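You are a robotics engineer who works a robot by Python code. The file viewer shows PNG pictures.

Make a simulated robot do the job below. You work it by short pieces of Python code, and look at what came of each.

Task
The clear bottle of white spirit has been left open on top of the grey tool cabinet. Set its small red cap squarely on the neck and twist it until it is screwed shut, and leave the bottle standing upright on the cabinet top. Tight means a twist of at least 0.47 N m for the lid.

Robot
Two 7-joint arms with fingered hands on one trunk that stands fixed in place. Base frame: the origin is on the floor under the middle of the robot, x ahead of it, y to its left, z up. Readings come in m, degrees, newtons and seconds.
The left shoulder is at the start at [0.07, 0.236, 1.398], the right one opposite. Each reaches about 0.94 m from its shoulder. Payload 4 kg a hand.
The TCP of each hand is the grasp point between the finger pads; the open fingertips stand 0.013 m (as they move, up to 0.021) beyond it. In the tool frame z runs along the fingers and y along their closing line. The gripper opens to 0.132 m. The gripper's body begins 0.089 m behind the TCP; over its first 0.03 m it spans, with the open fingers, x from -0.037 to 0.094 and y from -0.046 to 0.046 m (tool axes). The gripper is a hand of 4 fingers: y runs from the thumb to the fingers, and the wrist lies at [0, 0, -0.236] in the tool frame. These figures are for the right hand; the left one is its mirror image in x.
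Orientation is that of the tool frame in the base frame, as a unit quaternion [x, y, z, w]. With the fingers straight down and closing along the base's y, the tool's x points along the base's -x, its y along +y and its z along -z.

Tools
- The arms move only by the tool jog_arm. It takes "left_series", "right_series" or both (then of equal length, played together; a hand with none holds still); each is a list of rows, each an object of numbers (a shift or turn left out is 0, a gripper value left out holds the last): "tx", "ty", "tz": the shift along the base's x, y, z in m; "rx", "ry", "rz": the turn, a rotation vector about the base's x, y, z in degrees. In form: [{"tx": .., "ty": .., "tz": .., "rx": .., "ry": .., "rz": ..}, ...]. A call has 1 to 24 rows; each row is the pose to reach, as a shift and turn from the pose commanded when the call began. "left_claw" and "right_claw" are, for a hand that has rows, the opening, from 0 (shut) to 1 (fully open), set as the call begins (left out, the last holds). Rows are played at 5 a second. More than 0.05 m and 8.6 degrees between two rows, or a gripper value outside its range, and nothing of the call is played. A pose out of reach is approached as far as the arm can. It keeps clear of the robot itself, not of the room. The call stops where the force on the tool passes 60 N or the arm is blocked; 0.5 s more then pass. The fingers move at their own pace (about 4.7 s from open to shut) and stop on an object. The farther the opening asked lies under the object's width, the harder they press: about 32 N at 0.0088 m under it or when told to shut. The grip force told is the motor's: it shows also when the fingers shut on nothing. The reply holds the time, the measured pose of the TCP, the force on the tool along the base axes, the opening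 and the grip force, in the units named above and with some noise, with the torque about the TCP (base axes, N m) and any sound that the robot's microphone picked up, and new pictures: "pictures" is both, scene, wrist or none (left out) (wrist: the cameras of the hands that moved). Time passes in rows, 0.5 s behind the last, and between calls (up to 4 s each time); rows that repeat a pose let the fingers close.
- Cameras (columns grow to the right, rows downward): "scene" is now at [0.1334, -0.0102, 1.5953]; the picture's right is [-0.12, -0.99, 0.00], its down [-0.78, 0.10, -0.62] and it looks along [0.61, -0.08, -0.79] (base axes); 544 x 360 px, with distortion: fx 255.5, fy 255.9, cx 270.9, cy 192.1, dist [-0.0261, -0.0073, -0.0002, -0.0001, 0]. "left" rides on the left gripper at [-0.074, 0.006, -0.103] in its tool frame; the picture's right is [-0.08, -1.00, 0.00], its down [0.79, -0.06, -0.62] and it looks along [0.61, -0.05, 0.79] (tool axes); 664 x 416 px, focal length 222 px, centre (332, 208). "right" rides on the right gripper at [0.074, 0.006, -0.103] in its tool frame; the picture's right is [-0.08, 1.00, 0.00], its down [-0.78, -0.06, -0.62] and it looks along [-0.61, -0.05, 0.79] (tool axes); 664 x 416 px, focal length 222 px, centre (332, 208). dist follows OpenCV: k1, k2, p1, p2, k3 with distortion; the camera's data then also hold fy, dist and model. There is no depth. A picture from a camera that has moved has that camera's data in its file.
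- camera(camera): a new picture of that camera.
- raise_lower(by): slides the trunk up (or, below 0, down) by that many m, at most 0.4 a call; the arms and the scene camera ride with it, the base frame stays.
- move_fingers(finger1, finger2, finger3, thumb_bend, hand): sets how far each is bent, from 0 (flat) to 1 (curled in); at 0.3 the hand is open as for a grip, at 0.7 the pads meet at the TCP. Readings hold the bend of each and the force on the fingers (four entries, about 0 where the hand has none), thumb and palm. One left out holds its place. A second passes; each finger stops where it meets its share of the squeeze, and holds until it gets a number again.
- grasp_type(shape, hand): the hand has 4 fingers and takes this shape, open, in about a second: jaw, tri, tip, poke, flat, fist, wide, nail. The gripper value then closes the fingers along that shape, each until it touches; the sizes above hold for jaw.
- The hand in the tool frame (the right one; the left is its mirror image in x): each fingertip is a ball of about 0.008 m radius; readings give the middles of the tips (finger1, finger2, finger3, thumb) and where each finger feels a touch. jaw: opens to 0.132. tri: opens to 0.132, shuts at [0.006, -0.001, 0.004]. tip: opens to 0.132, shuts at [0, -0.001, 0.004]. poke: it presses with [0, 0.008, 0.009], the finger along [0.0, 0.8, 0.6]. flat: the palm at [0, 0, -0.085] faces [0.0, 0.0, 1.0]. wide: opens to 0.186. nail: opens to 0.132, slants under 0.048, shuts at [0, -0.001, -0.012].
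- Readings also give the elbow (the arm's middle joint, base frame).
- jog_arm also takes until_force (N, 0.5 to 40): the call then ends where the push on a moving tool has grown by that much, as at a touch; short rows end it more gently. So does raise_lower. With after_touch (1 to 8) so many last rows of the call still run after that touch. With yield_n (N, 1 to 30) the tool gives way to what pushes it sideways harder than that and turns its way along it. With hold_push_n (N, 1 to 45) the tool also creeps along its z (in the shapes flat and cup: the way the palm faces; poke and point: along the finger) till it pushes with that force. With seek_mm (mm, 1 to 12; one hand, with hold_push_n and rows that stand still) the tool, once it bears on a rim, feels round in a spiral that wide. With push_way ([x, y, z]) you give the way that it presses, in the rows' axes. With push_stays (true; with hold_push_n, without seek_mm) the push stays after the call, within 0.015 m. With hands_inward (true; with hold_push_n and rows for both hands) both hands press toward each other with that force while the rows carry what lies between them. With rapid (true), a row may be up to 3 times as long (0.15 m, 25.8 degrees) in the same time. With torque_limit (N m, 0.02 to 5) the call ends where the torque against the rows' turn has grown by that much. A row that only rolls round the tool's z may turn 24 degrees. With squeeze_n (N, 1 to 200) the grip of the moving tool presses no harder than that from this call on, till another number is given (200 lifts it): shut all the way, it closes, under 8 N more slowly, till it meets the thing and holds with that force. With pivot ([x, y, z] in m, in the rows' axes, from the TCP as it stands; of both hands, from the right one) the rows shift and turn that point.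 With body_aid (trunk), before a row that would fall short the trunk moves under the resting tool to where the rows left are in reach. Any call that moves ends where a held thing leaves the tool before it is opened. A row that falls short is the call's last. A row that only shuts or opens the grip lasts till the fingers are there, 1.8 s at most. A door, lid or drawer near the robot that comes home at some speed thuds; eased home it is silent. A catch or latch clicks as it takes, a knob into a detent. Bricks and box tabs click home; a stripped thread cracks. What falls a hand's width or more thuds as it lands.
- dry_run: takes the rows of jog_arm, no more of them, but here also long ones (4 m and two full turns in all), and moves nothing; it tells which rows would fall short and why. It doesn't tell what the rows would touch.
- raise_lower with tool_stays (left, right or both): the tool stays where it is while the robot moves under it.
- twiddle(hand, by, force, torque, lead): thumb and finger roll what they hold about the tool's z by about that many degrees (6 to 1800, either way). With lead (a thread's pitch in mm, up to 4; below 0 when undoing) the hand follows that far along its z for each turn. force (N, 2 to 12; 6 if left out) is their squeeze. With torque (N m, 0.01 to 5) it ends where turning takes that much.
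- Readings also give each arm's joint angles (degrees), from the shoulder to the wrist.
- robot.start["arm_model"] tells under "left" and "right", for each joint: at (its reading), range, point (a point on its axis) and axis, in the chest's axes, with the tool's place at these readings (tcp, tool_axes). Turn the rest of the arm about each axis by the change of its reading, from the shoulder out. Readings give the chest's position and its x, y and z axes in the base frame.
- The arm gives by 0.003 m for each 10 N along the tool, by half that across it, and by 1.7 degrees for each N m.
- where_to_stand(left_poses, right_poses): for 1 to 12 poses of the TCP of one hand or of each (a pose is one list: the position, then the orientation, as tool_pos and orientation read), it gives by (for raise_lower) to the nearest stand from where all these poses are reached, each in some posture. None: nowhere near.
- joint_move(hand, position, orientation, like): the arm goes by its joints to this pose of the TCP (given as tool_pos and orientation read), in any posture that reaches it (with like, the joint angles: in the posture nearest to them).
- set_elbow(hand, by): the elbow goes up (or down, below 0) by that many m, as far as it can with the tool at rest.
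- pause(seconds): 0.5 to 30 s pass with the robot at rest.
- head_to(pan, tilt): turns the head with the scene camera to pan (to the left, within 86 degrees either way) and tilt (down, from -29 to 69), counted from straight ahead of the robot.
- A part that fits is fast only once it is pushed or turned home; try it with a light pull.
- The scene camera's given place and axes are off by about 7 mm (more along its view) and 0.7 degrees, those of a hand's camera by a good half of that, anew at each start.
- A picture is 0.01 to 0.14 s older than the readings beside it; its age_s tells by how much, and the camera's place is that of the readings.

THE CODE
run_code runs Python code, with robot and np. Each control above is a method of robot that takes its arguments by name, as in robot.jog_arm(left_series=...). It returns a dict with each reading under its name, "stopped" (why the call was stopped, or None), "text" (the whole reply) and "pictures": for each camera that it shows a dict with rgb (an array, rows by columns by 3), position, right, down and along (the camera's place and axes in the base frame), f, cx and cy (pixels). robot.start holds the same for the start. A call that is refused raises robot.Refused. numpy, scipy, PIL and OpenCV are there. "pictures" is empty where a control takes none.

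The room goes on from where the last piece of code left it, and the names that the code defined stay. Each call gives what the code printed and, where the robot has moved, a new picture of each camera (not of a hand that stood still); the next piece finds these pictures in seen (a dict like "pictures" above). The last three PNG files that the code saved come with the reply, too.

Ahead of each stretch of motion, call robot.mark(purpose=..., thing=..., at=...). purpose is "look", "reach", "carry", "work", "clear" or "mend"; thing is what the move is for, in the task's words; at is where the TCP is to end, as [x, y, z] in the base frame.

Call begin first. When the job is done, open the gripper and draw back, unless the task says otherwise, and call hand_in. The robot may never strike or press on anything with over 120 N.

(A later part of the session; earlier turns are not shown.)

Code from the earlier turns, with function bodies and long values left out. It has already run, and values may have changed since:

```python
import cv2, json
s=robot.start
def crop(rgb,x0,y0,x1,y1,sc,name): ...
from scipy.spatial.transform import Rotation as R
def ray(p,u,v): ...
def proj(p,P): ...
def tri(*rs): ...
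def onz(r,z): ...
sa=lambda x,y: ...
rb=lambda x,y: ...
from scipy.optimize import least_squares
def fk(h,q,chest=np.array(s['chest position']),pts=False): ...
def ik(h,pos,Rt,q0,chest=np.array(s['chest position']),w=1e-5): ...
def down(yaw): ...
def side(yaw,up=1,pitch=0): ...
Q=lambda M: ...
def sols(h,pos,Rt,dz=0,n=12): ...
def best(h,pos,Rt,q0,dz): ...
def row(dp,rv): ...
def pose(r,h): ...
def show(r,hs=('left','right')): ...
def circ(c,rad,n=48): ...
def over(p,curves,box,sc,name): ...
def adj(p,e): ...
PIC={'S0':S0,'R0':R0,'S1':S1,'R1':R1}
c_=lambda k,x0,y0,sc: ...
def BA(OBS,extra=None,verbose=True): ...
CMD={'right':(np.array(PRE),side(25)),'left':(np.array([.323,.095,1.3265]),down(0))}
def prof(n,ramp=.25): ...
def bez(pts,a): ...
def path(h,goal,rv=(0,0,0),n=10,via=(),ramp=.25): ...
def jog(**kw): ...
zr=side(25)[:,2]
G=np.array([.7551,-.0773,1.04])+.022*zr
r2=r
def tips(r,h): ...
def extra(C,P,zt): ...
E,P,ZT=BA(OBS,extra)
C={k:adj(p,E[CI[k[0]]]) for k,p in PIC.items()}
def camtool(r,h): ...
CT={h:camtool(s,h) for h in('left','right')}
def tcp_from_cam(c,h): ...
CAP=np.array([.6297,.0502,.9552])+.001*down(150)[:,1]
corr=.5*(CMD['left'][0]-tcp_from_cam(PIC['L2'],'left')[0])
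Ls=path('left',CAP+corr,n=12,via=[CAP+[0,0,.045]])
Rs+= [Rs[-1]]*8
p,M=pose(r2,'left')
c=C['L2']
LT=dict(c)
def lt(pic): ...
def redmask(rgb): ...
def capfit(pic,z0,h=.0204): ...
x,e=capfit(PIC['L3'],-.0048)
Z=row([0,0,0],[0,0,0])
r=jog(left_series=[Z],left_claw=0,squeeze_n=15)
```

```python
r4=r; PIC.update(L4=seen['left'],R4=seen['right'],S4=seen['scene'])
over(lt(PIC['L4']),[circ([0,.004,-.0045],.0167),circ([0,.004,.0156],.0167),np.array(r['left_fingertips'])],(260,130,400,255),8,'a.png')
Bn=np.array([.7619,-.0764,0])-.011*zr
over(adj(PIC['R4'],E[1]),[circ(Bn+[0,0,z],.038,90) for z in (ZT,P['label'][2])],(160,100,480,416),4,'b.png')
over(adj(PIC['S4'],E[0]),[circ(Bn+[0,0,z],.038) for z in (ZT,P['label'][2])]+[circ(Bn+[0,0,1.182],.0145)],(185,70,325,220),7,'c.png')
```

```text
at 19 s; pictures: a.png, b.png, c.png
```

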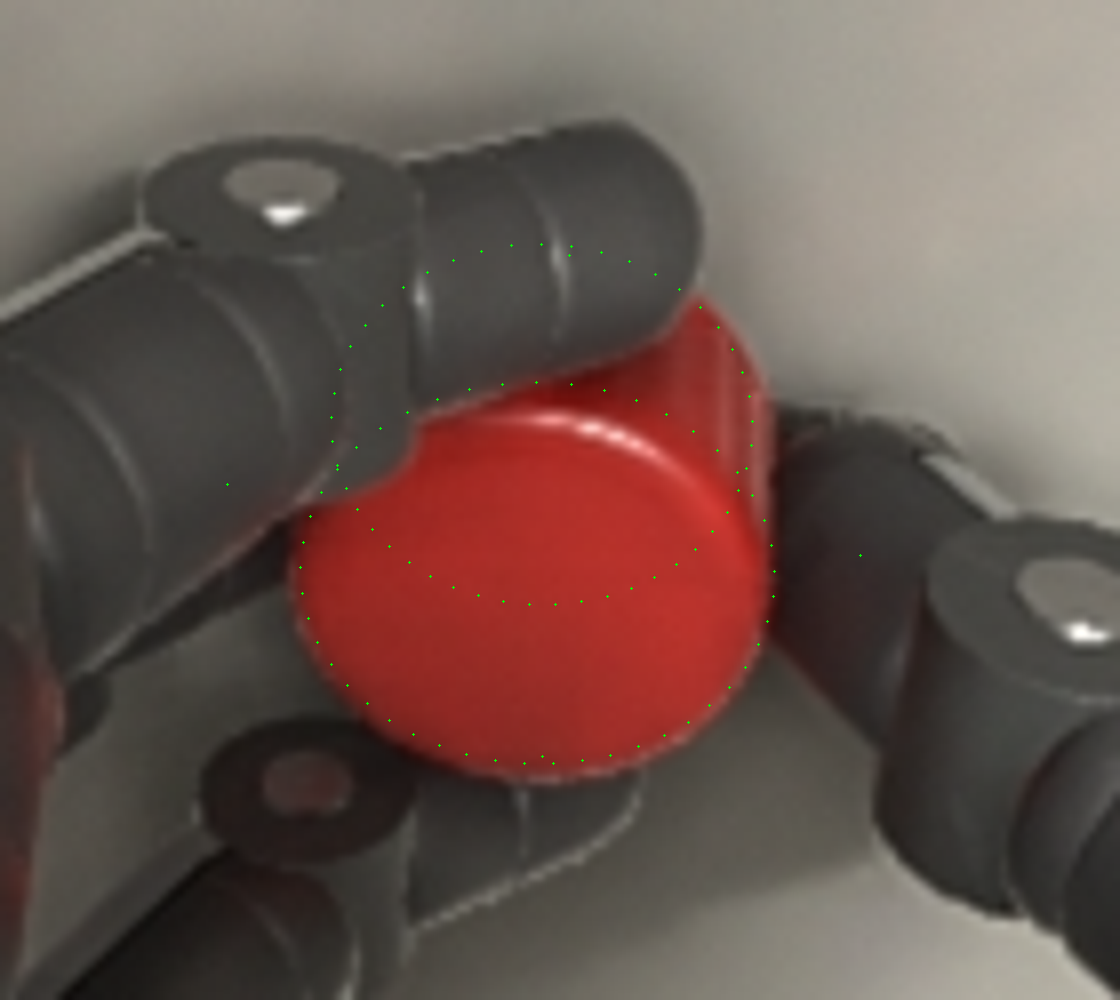

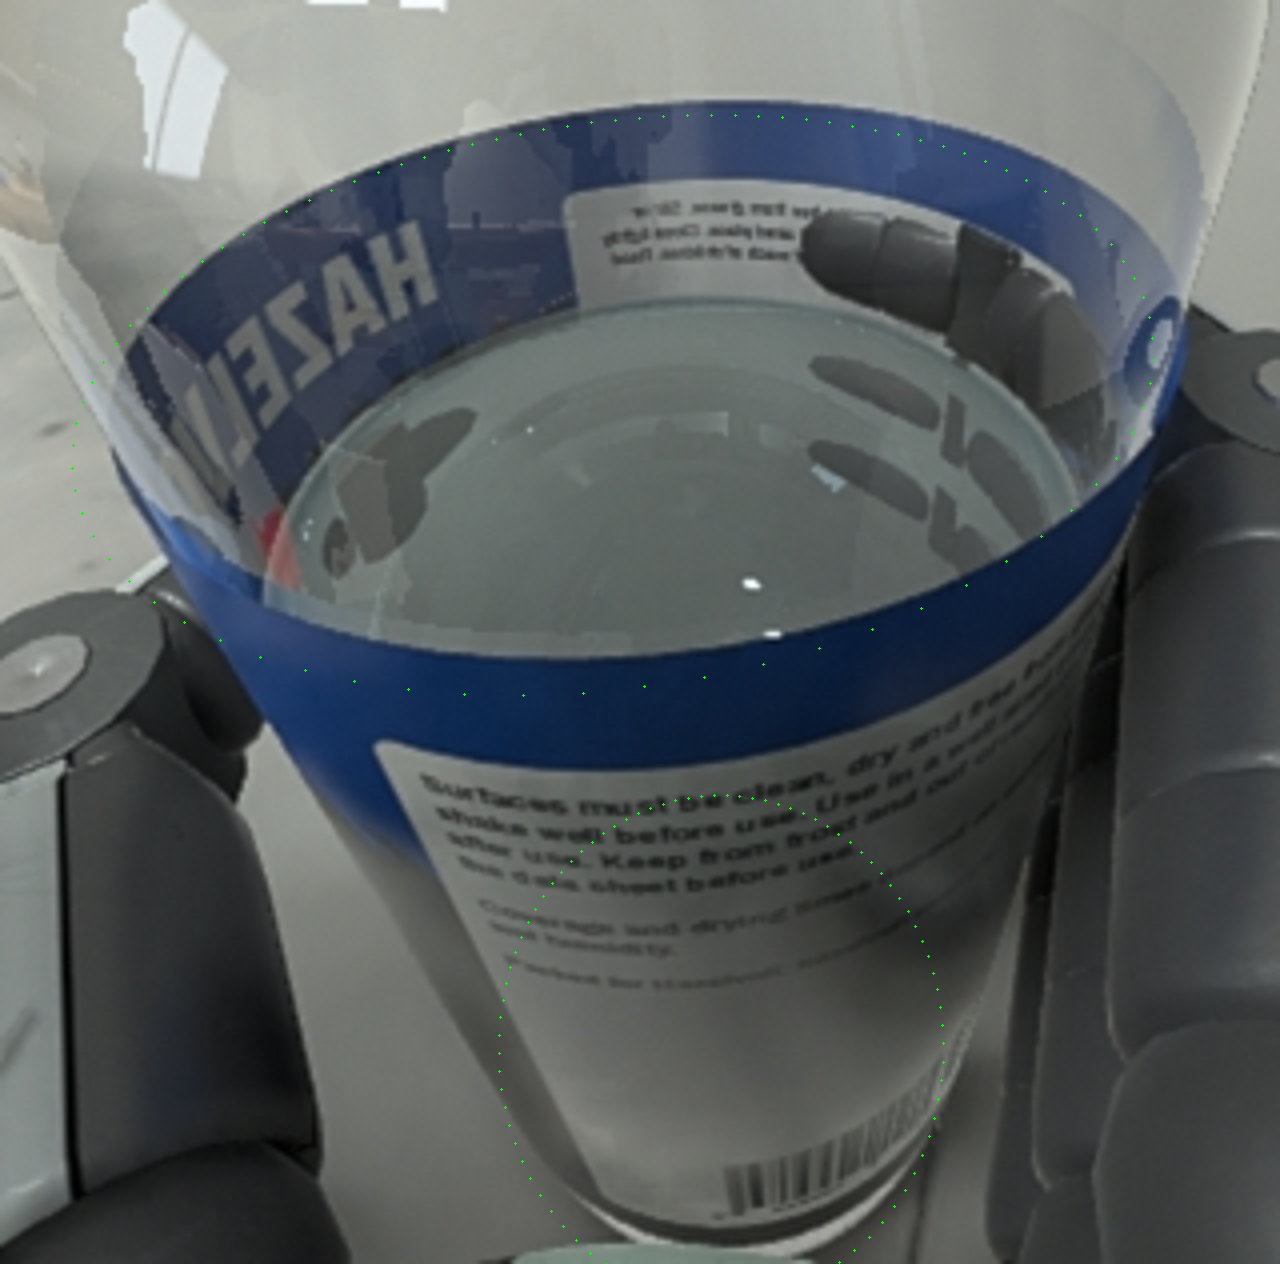

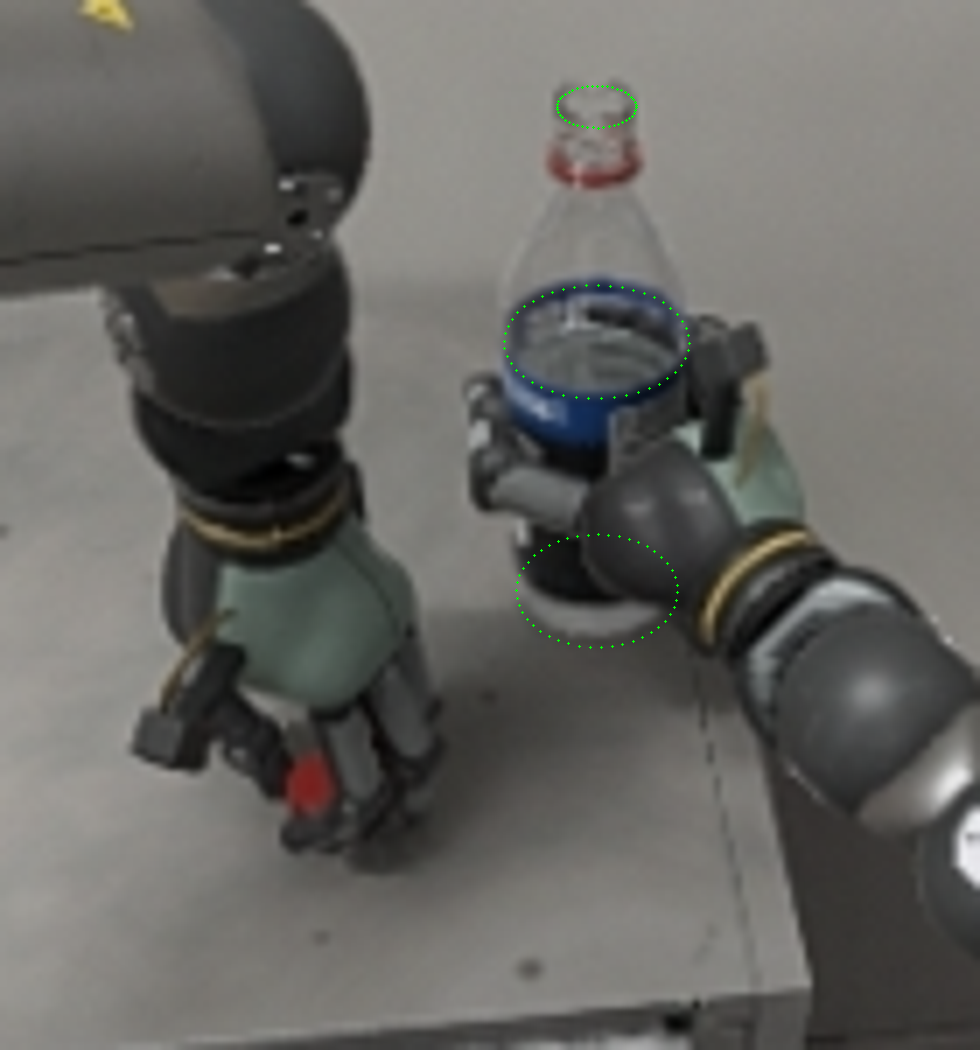

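```python
NB=np.array([.615,.04])
BT=np.array([0,.003,-.031])
GR=np.r_[NB,CMD['right'][0][2]]-side(40)@BT
LH=np.r_[NB,1.232]+.037*down(265)[:,0]
n=24
p0=CMD['left'][0]
al=np.r_[prof(18,.3),np.ones(6)]; ar=np.r_[0,0,prof(20),1,1]
Ls=[row(bez([p0,p0+[0,0,.1],LH+[0,.04,0],LH],a)-p0,[0,0,115*b]) for a,b in zip(prof(24,.15),ar)]
p1=CMD['right'][0]
ah=np.r_[0,0,0,0,prof(17,.45),1,1,1]; zz=.012*np.r_[prof(5,.4),np.ones(11),1-prof(8,.5)]
Rs=[row((GR-p1)*a+[0,0,z],[0,0,15*a]) for a,z in zip(ah,zz)]
for l,q,a in list(zip(Ls,Rs,ah))[1::2]: print((p0+[l['tx'],l['ty'],l['tz']]).round(3),(p1+[q['tx'],q['ty'],q['tz']]+side(25+15*a)@BT+[0,0,.142]).round(3))
print(robot.dry_run(left_series=Ls,right_series=Rs)['text'])
```

```text
[0.632 0.049 0.963] [ 0.755 -0.08   1.186]
[0.631 0.051 0.99 ] [ 0.755 -0.08   1.193]
[0.63  0.056 1.024] [ 0.752 -0.077  1.194]
[0.629 0.063 1.06 ] [ 0.74  -0.067  1.194]
[0.627 0.07  1.096] [ 0.72  -0.05   1.194]
[0.625 0.078 1.131] [ 0.693 -0.027  1.194]
[0.623 0.084 1.163] [ 0.663 -0.001  1.194]
[0.621 0.088 1.19 ] [0.639 0.019 1.194]
[0.62  0.089 1.212] [0.624 0.032 1.192]
[0.619 0.086 1.226] [0.616 0.039 1.188]
[0.618 0.08  1.232] [0.615 0.04  1.184]
[0.618 0.077 1.232] [0.615 0.04  1.182]
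every row is in reach
left fingertips at the last pose, as now bent (base frame): [[0.617, 0.055, 1.229], [0.643, 0.075, 1.226], [0.62, 0.1, 1.229], [0.596, 0.079, 1.23]]
right fingertips at the last pose, as now bent (base frame): [[0.657, 0.046, 1.063], [0.657, 0.046, 1.04], [0.657, 0.046, 1.017], [0.618, 0.087, 1.04]]
at 19 s; pictures: scene
```

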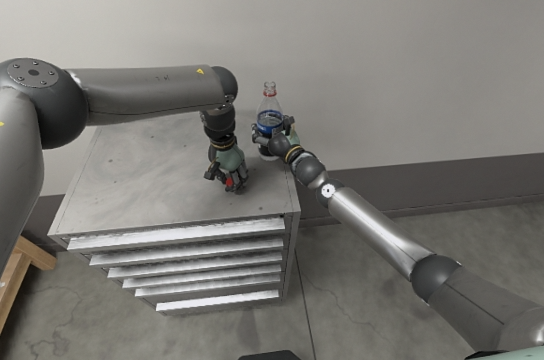

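```python
al=np.r_[prof(17,.25),np.ones(7)]; ar=np.r_[0,0,prof(19),1,1,1]
Ls=[row(bez([p0,p0+[0,0,.1],LH+[0,.03,0],LH],a)-p0,[0,0,115*b]) for a,b in zip(al,ar)]
robot.mark(purpose='carry',thing='bottle of white spirit (to within reach on the cabinet top) and red cap (over its neck)',at=[float(x) for x in GR])
r=jog(left_series=Ls,right_series=Rs); show(r)
```

```text
t 23.9 stopped None
left_tool_pos: [0.6166, 0.0789, 1.2328]
left_orientation: [0.738, 0.675, -0.001, -0.001]
left_force: [0.5, 0.1, 0.8]
left_wrist_torque: [-0.01, 0.0, 0.0]
left_grip_width: 0.015
left_finger_force: 15.1
left_shape: jaw
left_bend: [0.72, 0.59, 0.73, 0.63]
left_finger forces: [4.8, 11.6, 4.7, 0.1, 11.0, 0.0]
left_fingertips: [[-0.0232, 0.003, 0.0039], [-0.0002, 0.0262, 0.0066], [0.0229, 0.0017, 0.0041], [0.0002, -0.0202, 0.0027]]
left_touch: [[-0.0178, 0.0042, 0.0028], [0.0012, 0.0212, 0.0055], [0.0173, 0.005, 0.0012], [-0.0008, -0.0136, 0.0041]]
left_joint angles: [129.4, 3.6, -127.6, 67.2, -75.8, 48.8, 141.4]
left_elbow: [0.3514, 0.2373, 1.5446]
right_tool_pos: [0.637, 0.062, 1.0401]
right_orientation: [0.665, 0.241, 0.665, -0.242]
right_force: [0.5, -0.4, -5.0]
right_wrist_torque: [0.12, -0.11, 0.05]
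right_grip_width: 0.0415
right_finger_force: 25.0
right_shape: jaw
right_bend: [0.6, 0.6, 0.6, 0.55]
right_finger forces: [9.5, 10.0, 10.5, 0.0, 27.9, 0.1]
right_fingertips: [[0.0231, 0.0246, 0.005], [0.0001, 0.0248, 0.0054], [-0.0227, 0.0258, 0.0051], [0.0, -0.0315, 0.0021]]
right_touch: [[0.0225, 0.0338, -0.0177], [-0.0005, 0.0356, -0.0177], [-0.0227, 0.0361, -0.0183], [0.0, -0.0335, -0.0191]]
right_joint angles: [19.6, 22.5, -49.4, 99.4, 5.9, -8.7, 118.4]
right_elbow: [0.1999, -0.3474, 1.0361]
left joints allow a turn about the tool's z of: [330.0, -30.0]
right joints allow a turn about the tool's z of: [80.0, -340.0]
chest position: [0.0051, -0.0019, 1.338]
at 24 s; pictures: scene, right, left
```

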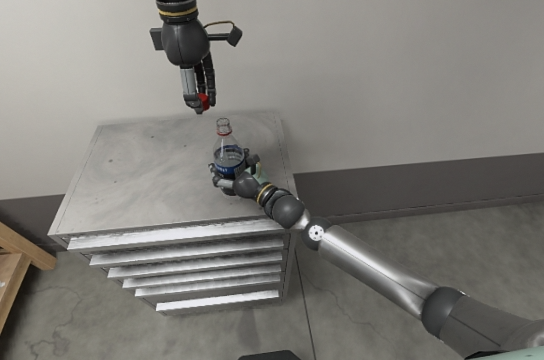

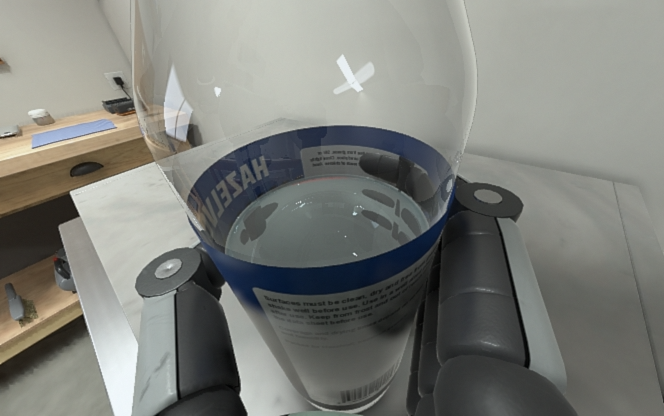

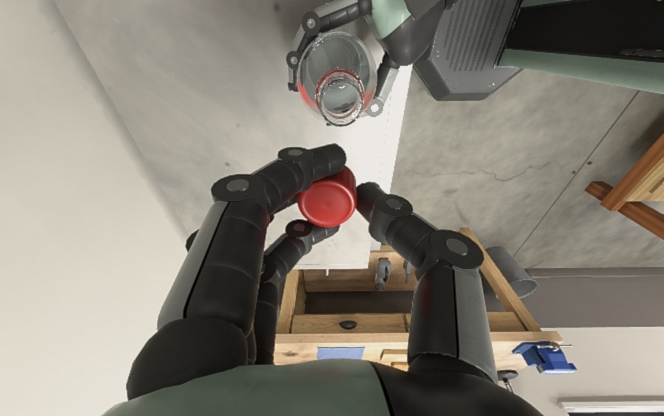

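```python
robot.mark(purpose='carry',thing='bottle of white spirit',at=[float(x) for x in GR-[0,0,.002]])
r=jog(right_series=[row([0,0,-.0005*(i+1)],[0,0,0]) for i in range(8)],until_force=5); show(r)
r5=r
PIC['L5']=robot.camera(camera='left')['pictures']['left'];PIC['S5']=robot.camera(camera='scene')['pictures']['scene']
NK=np.r_[NB,1.182]
pl,Ml=pose(r,'left')
capc=lambda pl,Ml,c=(0,.004): [pl+circ([*c,z],.0167)@Ml.T for z in(-.0045,.0156)]
over(lt(PIC['L5']),[(c-pl)@Ml for c in [circ(NK,.0145),circ(NK-[0,0,.023],.017),circ(NK-[0,0,.102],.038)]+capc(pl,Ml)],(270,20,400,235),6,'a.png')
over(adj(PIC['S5'],E[0]),[circ(NK,.0145),circ(NK-[0,0,.102],.038),circ(np.r_[NB,ZT],.038)]+capc(pl,Ml),(170,80,270,205),9,'b.png')
```

```text
t 25.5 stopped stopped in row 6 (right hand): the force on the tool changed by as much as was asked; the commanded pose now lies on the row's line, as far along as the tool got
left_tool_pos: [0.6165, 0.0789, 1.2327]
left_orientation: [0.738, 0.675, 0.0, -0.001]
left_force: [-0.8, 0.0, -0.3]
left_wrist_torque: [0.01, 0.03, -0.02]
left_grip_width: 0.0146
left_finger_force: 15.1
left_shape: jaw
left_bend: [0.72, 0.59, 0.72, 0.63]
left_finger forces: [4.5, 11.6, 4.6, 0.0, 10.9, 0.0]
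left_fingertips: [[-0.0225, 0.0025, 0.0058], [-0.0002, 0.0262, 0.0066], [0.0229, 0.0017, 0.0041], [0.0002, -0.0202, 0.0027]]
left_touch: [[-0.0174, 0.004, 0.0031], [0.0011, 0.0206, 0.0048], [0.0165, 0.0058, 0.0008], [-0.0005, -0.0134, 0.0033]]
left_joint angles: [129.4, 3.5, -127.6, 67.2, -75.8, 48.9, 141.3]
left_elbow: [0.3489, 0.2318, 1.5471]
right_tool_pos: [0.637, 0.0621, 1.0396]
right_orientation: [0.665, 0.242, 0.664, -0.242]
right_force: [0.0, -0.7, -3.0]
right_wrist_torque: [0.08, -0.04, 0.02]
right_grip_width: 0.0418
right_finger_force: 25.2
right_shape: jaw
right_bend: [0.61, 0.61, 0.61, 0.55]
right_finger forces: [9.7, 9.8, 10.2, 0.0, 25.4, 0.1]
right_fingertips: [[0.023, 0.0241, 0.0036], [0.0005, 0.0246, 0.004], [-0.0227, 0.0247, 0.0033], [0.0, -0.0322, 0.0031]]
right_touch: [[0.0233, 0.0355, -0.017], [0.0, 0.0354, -0.0169], [-0.0227, 0.0351, -0.0171], [0.0002, -0.0328, -0.0186]]
right_joint angles: [19.6, 22.5, -49.3, 99.4, 5.7, -8.9, 118.5]
right_elbow: [0.1999, -0.3474, 1.0361]
right joints allow a turn about the tool's z of: [80.0, -340.0]
chest position: [0.0049, -0.0018, 1.3379]
stopped in row 6 (right hand): the force on the tool changed by as much as was asked; the commanded pose now lies on the row's line, as far along as the tool got
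at 26 s; pictures: scene, right, a.png, b.png
```

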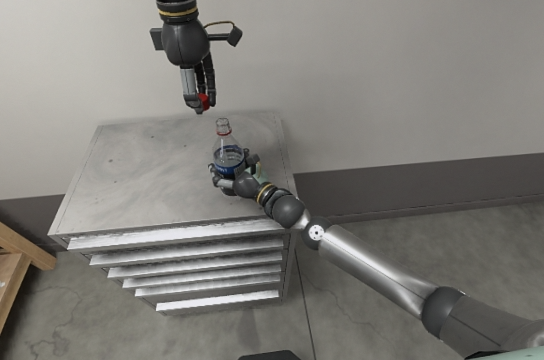

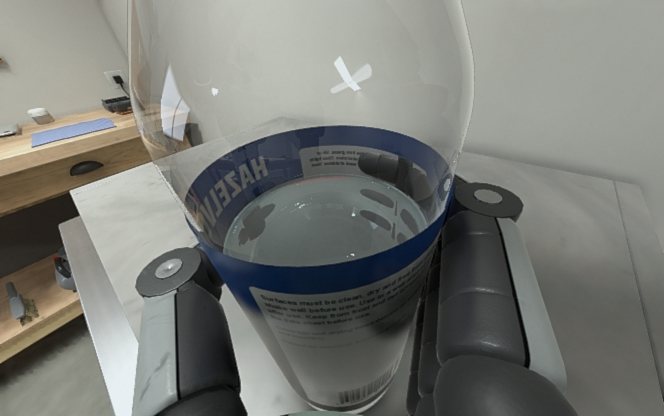

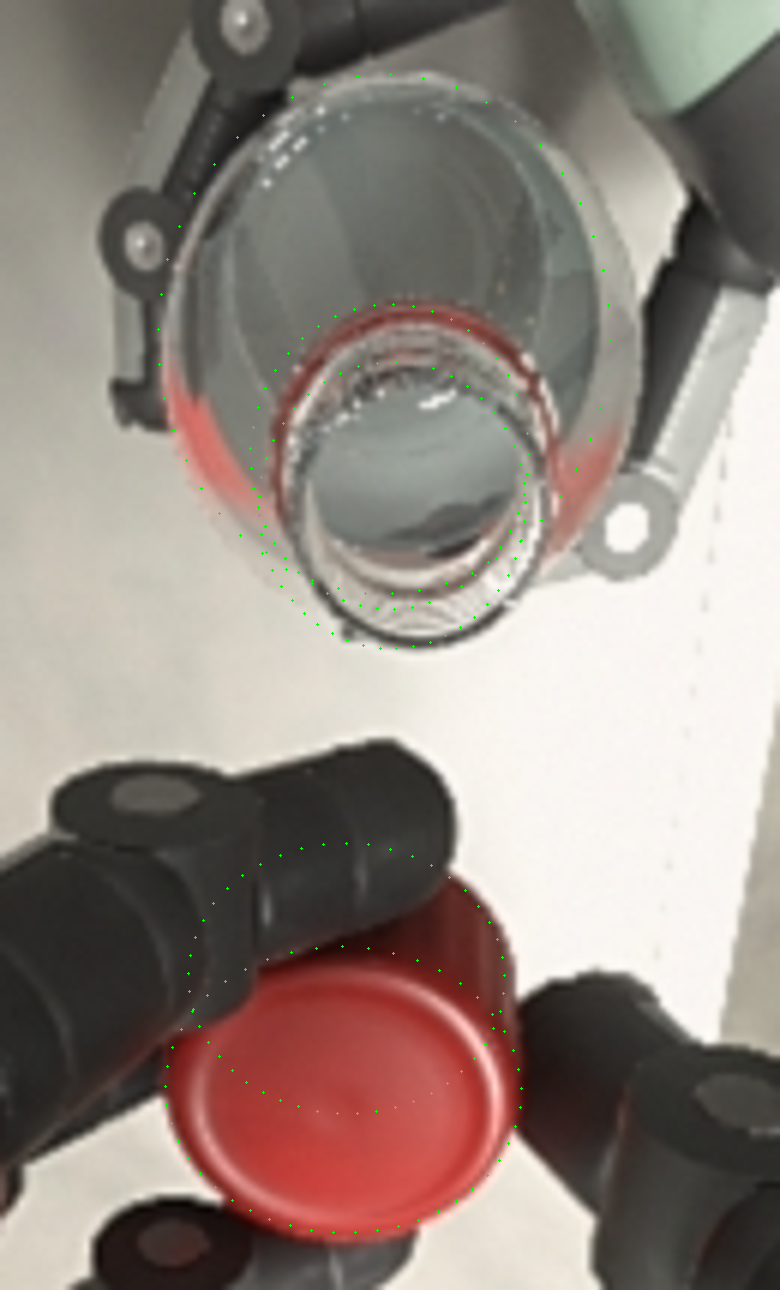

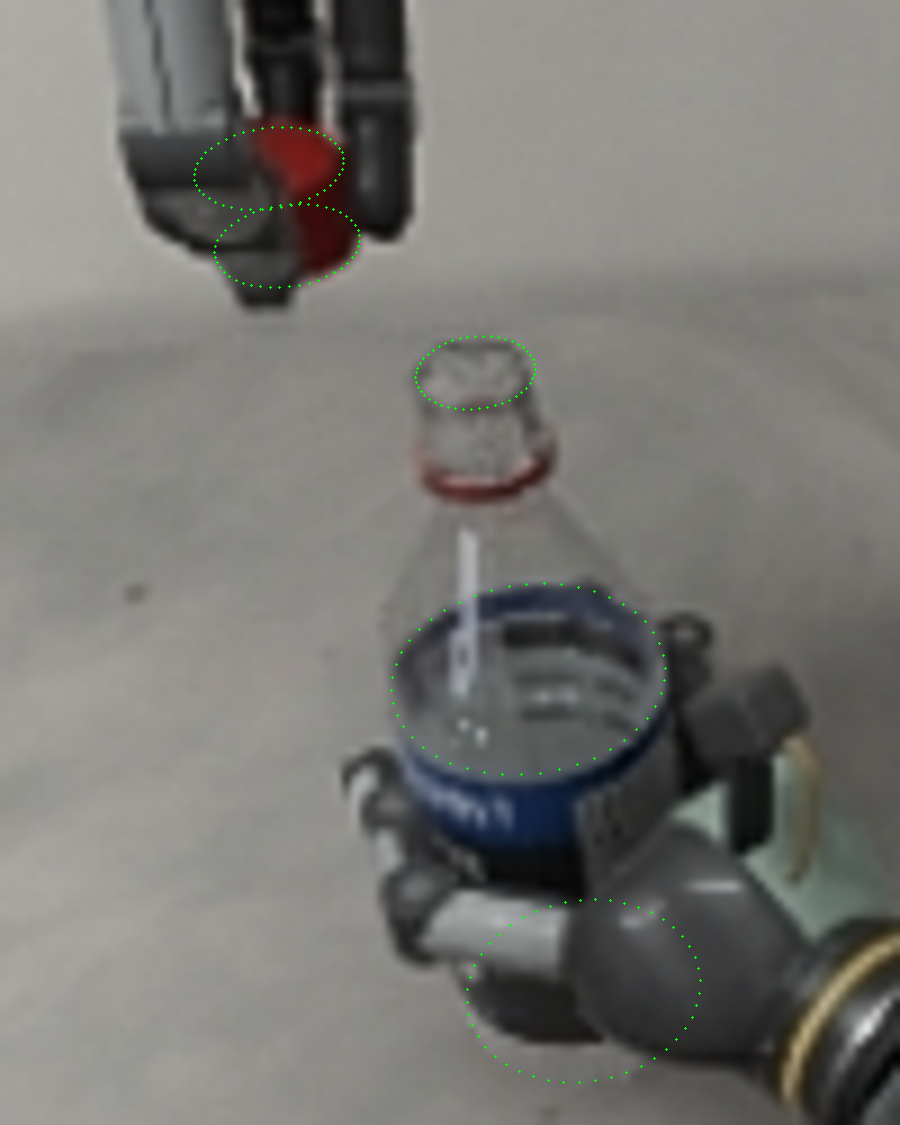

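```python
o,d=ray(LT,270+420/6-.5,20+505/6-.5); nk_t=o+d*((pl[2]-1.182)-o[2])/d[2]
CAPT=np.array([.0005,.004,.0156])
NK=pl+Ml@nk_t; dl=Ml@(nk_t-CAPT); print(nk_t,NK,dl)
goal=CMD['left'][0]+dl+[0,0,.005]
robot.mark(purpose='carry',thing='red cap onto the neck',at=[float(x) for x in goal-[0,0,.012]])
r=jog(left_series=path('left',goal,n=8,via=[goal+[0,0,.025]],ramp=.4)); show(r,('left',))
pl,Ml=pose(r,'left'); print(pl+Ml@CAPT-NK)
PIC['L6']=robot.camera(camera='left')['pictures']['left'];PIC['S6']=robot.camera(camera='scene')['pictures']['scene']
over(lt(PIC['L6']),[(c-pl)@Ml for c in [circ(NK,.0145),circ(NK-[0,0,.023],.017),circ(NK-[0,0,.102],.038)]+capc(pl,Ml)],(270,60,400,235),6,'a.png')
over(adj(PIC['S6'],E[0]),[circ(NK,.0145)]+capc(pl,Ml),(190,90,255,150),14,'b.png')
```

```text
[-0.04   -0.0009  0.0507] [0.6119 0.0392 1.1819] [-0.0086 -0.0399 -0.0351]
t 27.6 stopped None
left_tool_pos: [0.6078, 0.0373, 1.2028]
left_orientation: [0.738, 0.675, 0.0, -0.001]
left_force: [-0.2, -0.4, 0.1]
left_wrist_torque: [0.0, -0.02, 0.02]
left_grip_width: 0.0153
left_finger_force: 15.2
left_shape: jaw
left_bend: [0.72, 0.59, 0.72, 0.63]
left_finger forces: [4.8, 11.0, 4.7, 0.0, 10.0, 0.1]
left_fingertips: [[-0.0225, 0.0025, 0.0058], [0.0, 0.0269, 0.0054], [0.0231, 0.003, 0.0042], [0.0002, -0.0202, 0.0027]]
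left_touch: [[-0.017, 0.0041, 0.0032], [0.0013, 0.021, 0.0051], [0.017, 0.0064, 0.0023], [-0.001, -0.0126, 0.0024]]
left_joint angles: [125.7, 1.3, -123.3, 68.1, -74.8, 44.6, 147.1]
left_elbow: [0.3606, 0.2164, 1.527]
left joints allow a turn about the tool's z of: [340.0, -30.0]
chest position: [0.0049, -0.002, 1.3379]
[-0.0001 -0.0017  0.0052]
at 28 s; pictures: scene, right, left, a.png, b.png
```

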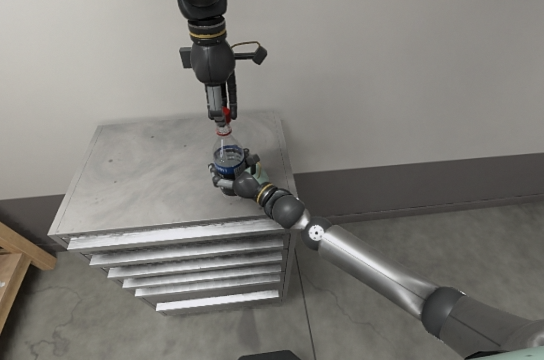

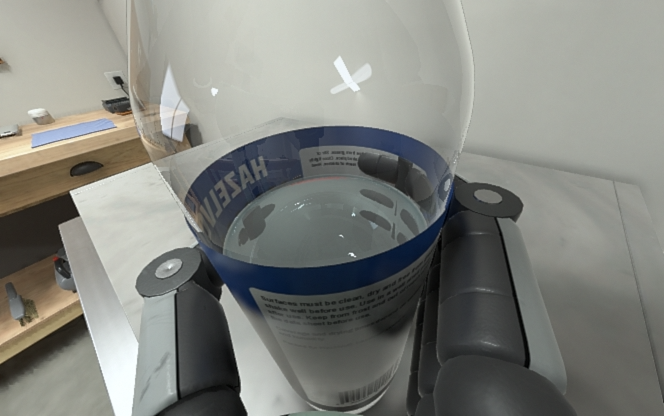

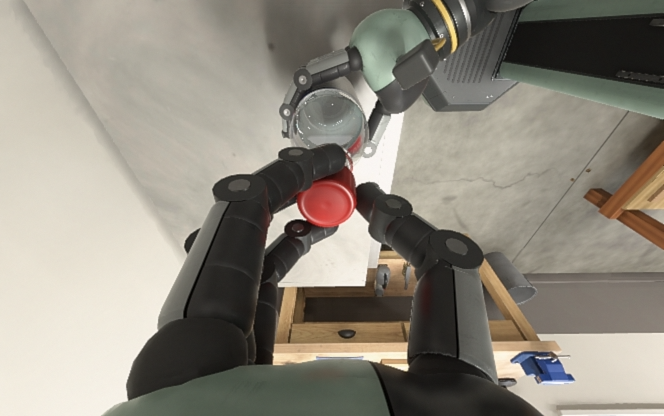

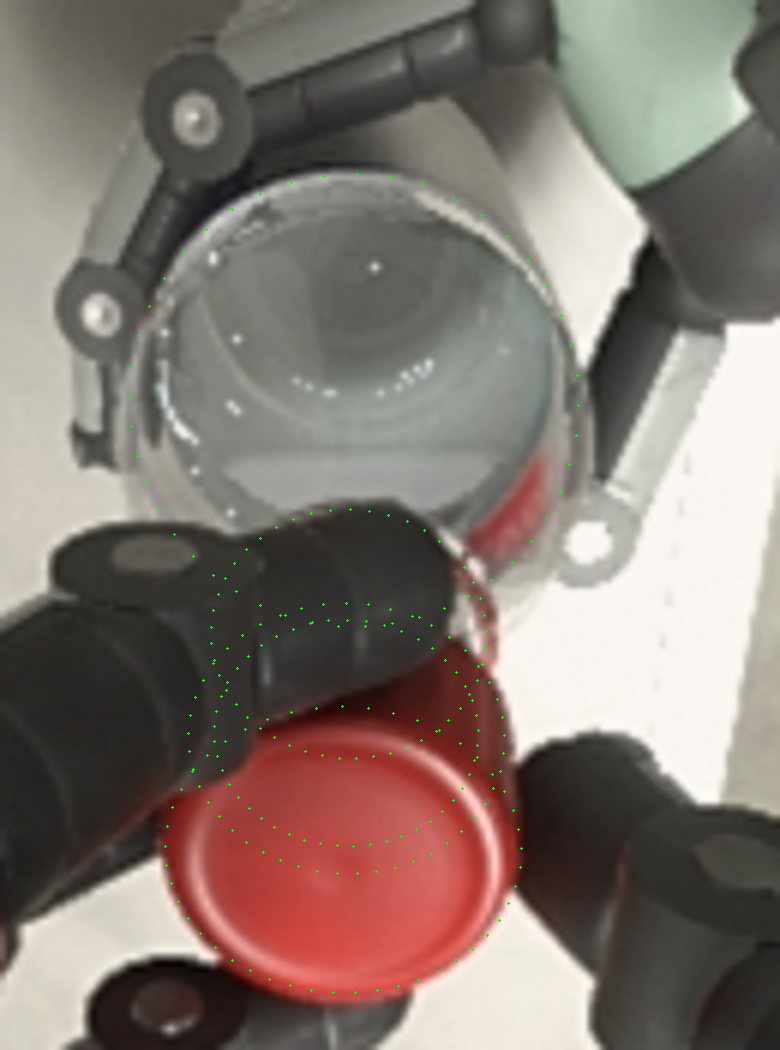

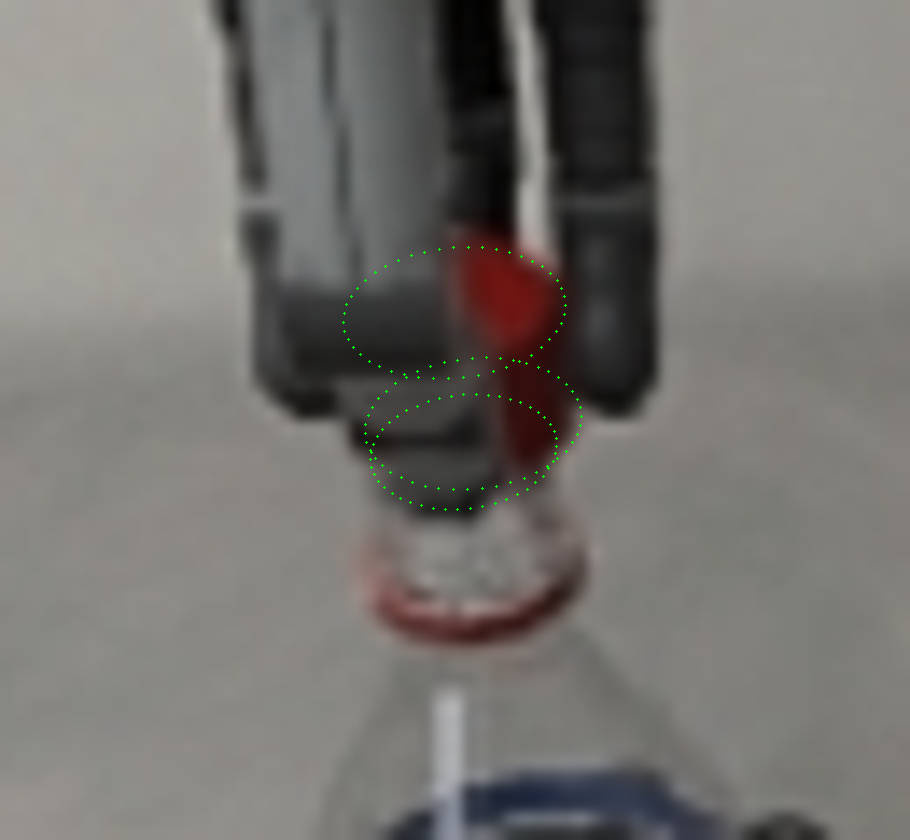

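```python
Ls=[row([0,.001,-.001],[0,0,0]),row([0,.0019,-.002],[0,0,0])]+[row([0,.0019,-.002-.0015*(i+1)],[0,0,0]) for i in range(14)]
r=jog(left_series=Ls,until_force=4); show(r)
def look(r,tag):
    pl,Ml=pose(r,'left'); print('cap bottom - neck top',pl+Ml@CAPT-NK,'yaw',R.from_matrix(Ml@down(0).T).as_euler('ZYX',degrees=True))
    PIC['L'+tag]=robot.camera(camera='left')['pictures']['left'];PIC['S'+tag]=robot.camera(camera='scene')['pictures']['scene']
    over(lt(PIC['L'+tag]),[(c-pl)@Ml for c in [circ(NK-[0,0,.023],.017),circ(NK-[0,0,.102],.038)]+capc(pl,Ml)],(270,60,400,235),6,'a.png')
    over(adj(PIC['S'+tag],E[0]),capc(pl,Ml),(190,90,255,150),14,'b.png')
look(r,'7')
```

```text
t 31.4 stopped stopped in row 16 (left hand): the force on the tool changed by as much as was asked; the commanded pose now lies on the row's line, as far along as the tool got
left_tool_pos: [0.6085, 0.0398, 1.1822]
left_orientation: [0.738, 0.675, 0.001, 0.0]
left_force: [-0.7, 0.3, -0.2]
left_wrist_torque: [-0.05, -0.11, 0.04]
left_grip_width: 0.0157
left_finger_force: 14.7
left_shape: jaw
left_bend: [0.72, 0.59, 0.72, 0.63]
left_finger forces: [4.5, 11.6, 4.8, 0.0, 10.9, 0.0]
left_fingertips: [[-0.0225, 0.0025, 0.0058], [-0.0009, 0.0262, 0.0041], [0.0231, 0.003, 0.0042], [0.0002, -0.0202, 0.0027]]
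left_touch: [[-0.0168, 0.0029, 0.0043], [0.0008, 0.0214, 0.0053], [0.0177, 0.0064, 0.0004], [-0.0014, -0.0134, 0.0027]]
left_joint angles: [123.7, 2.8, -122.1, 70.2, -73.8, 41.3, 148.7]
left_elbow: [0.3705, 0.2253, 1.5156]
right_tool_pos: [0.637, 0.0621, 1.0398]
right_orientation: [0.665, 0.239, 0.664, -0.241]
right_force: [-0.2, -0.6, -4.1]
right_wrist_torque: [0.15, 0.01, -0.01]
right_grip_width: 0.0418
right_finger_force: 25.1
right_shape: jaw
right_bend: [0.61, 0.61, 0.61, 0.55]
right_finger forces: [9.9, 9.7, 9.9, 0.0, 25.5, 0.0]
right_fingertips: [[0.023, 0.0241, 0.0036], [0.0005, 0.0246, 0.004], [-0.0227, 0.0247, 0.0033], [0.0, -0.0322, 0.0031]]
right_touch: [[0.023, 0.035, -0.0172], [-0.0002, 0.0353, -0.018], [-0.0226, 0.0346, -0.0167], [0.0003, -0.0328, -0.0179]]
right_joint angles: [19.6, 22.4, -49.3, 99.4, 5.7, -8.8, 118.6]
right_elbow: [0.1999, -0.3474, 1.0361]
left joints allow a turn about the tool's z of: [340.0, -30.0]
chest position: [0.005, -0.0019, 1.3379]
stopped in row 16 (left hand): the force on the tool changed by as much as was asked; the commanded pose now lies on the row's line, as far along as the tool got
cap bottom - neck top [ 0.0006  0.0008 -0.0153] yaw [-95.1057   0.0845   0.0773]
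at 31 s; pictures: scene, left, a.png, b.png
```

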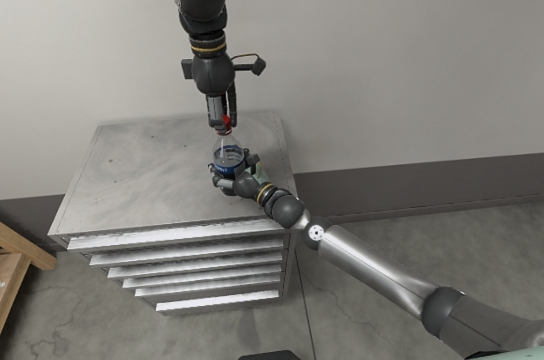

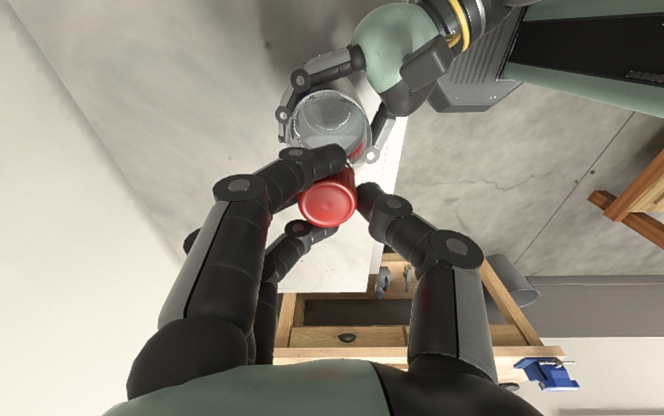

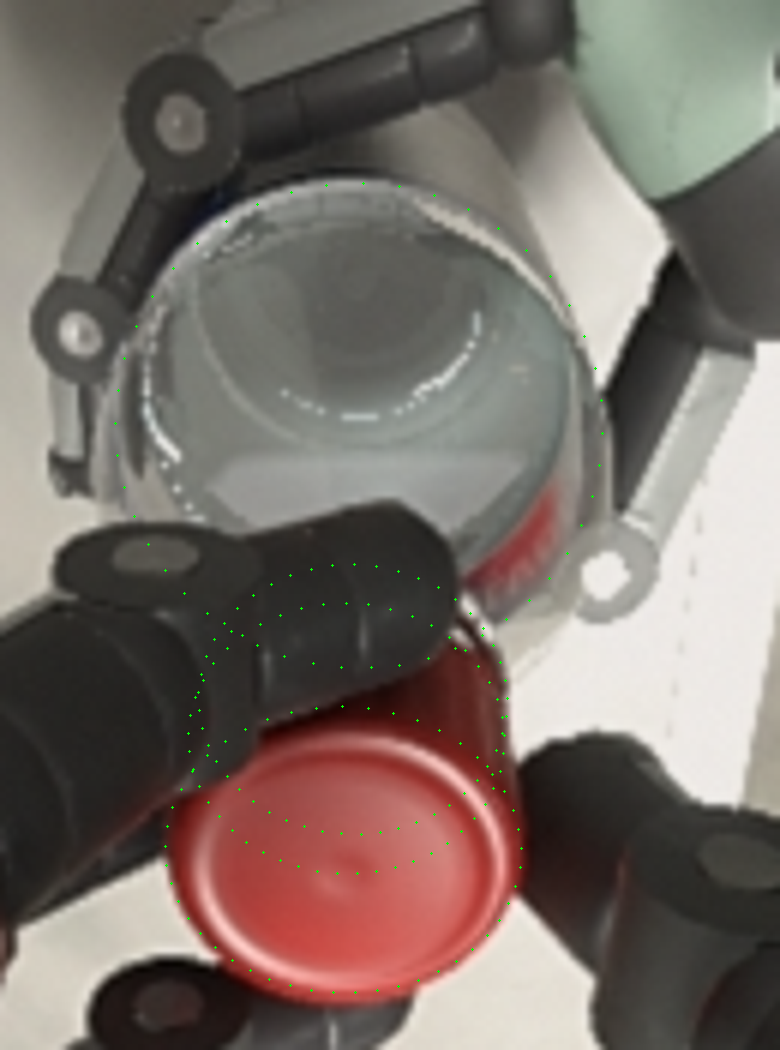

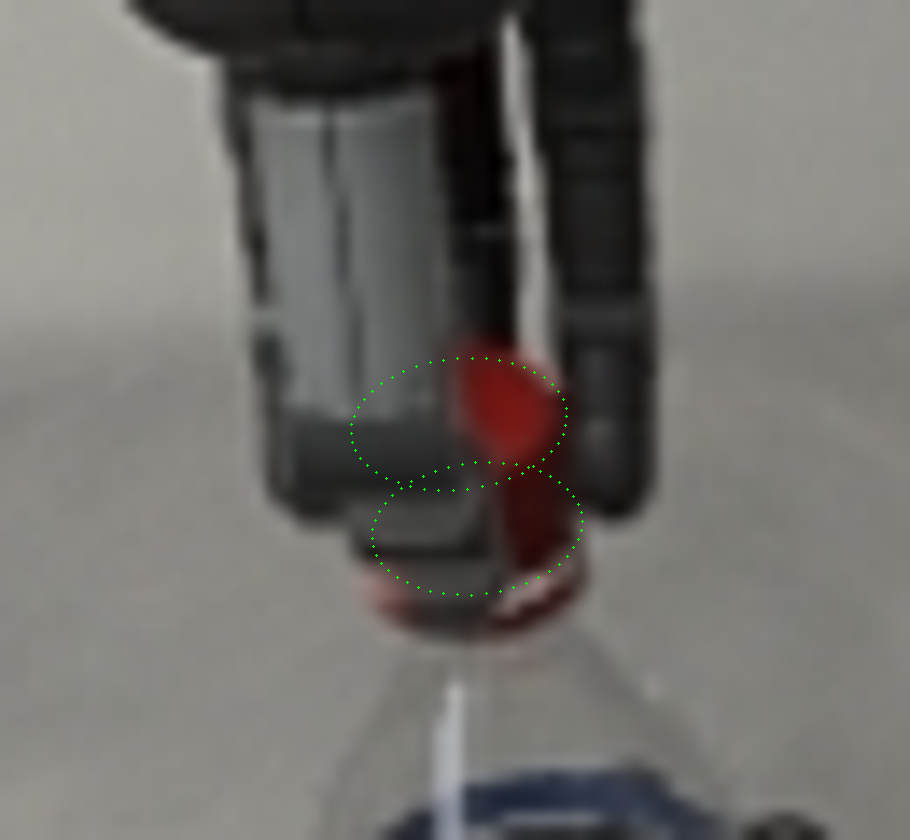

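```python
CAPT=np.array([.0006,.0038,.0156])
pl,Ml=pose(r,'left')
robot.mark(purpose='work',thing='red cap: screw it shut',at=[float(x) for x in pl])
pv=Ml@(CAPT*[1,1,0])
r=jog(left_series=[row([0,0,0],[0,0,-a]) for a in np.cumsum([3,7]+[11]*22)],pivot=[float(x) for x in pv],hold_push_n=4,torque_limit=.3,squeeze_n=20); show(r); look(r,'8')
```

```text
t 36.8 stopped None
left_tool_pos: [0.6129, 0.0366, 1.1788]
left_orientation: [-0.114, 0.993, 0.002, -0.001]
left_force: [-0.6, -1.0, 3.0]
left_wrist_torque: [0.11, 0.0, 0.22]
left_grip_width: 0.0156
left_finger_force: 19.8
left_shape: jaw
left_bend: [0.72, 0.59, 0.73, 0.63]
left_finger forces: [5.0, 13.3, 6.0, 0.0, 15.8, 0.0]
left_fingertips: [[-0.0226, 0.0028, 0.004], [-0.0009, 0.0262, 0.0041], [0.0233, 0.0024, 0.0039], [0.0003, -0.0188, 0.0038]]
left_touch: [[-0.0172, 0.0026, 0.0043], [0.0003, 0.0213, 0.0051], [0.0171, 0.0055, 0.0007], [0.0004, -0.013, 0.0035]]
left_joint angles: [135.6, -5.4, -147.4, 77.9, -35.0, 55.7, -79.4]
left_elbow: [0.3281, 0.1866, 1.5655]
right_tool_pos: [0.6372, 0.062, 1.0398]
right_orientation: [0.666, 0.238, 0.665, -0.239]
right_force: [1.4, 2.2, -4.6]
right_wrist_torque: [0.02, -0.07, -0.24]
right_grip_width: 0.0418
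right_finger_force: 25.7
right_shape: jaw
right_bend: [0.61, 0.61, 0.61, 0.55]
right_finger forces: [8.5, 8.4, 8.4, 0.0, 26.4, 0.0]
right_fingertips: [[0.023, 0.0241, 0.0036], [0.0005, 0.0246, 0.004], [-0.0227, 0.0247, 0.0033], [0.0, -0.0322, 0.0031]]
right_touch: [[0.0232, 0.0206, -0.0019], [0.0008, 0.0207, -0.002], [-0.0237, 0.0211, -0.0018], [-0.0004, -0.0329, -0.0187]]
right_joint angles: [19.5, 22.2, -49.3, 99.3, 6.2, -9.1, 118.1]
right_elbow: [0.1983, -0.3455, 1.0345]
left joints allow a turn about the tool's z of: [90.0, -280.0]
chest position: [0.005, -0.0014, 1.3379]
cap bottom - neck top [-0.0005  0.001  -0.0187] yaw [13.0984  0.0877  0.2409]
at 37 s; pictures: scene, right, left, a.png, b.png
```

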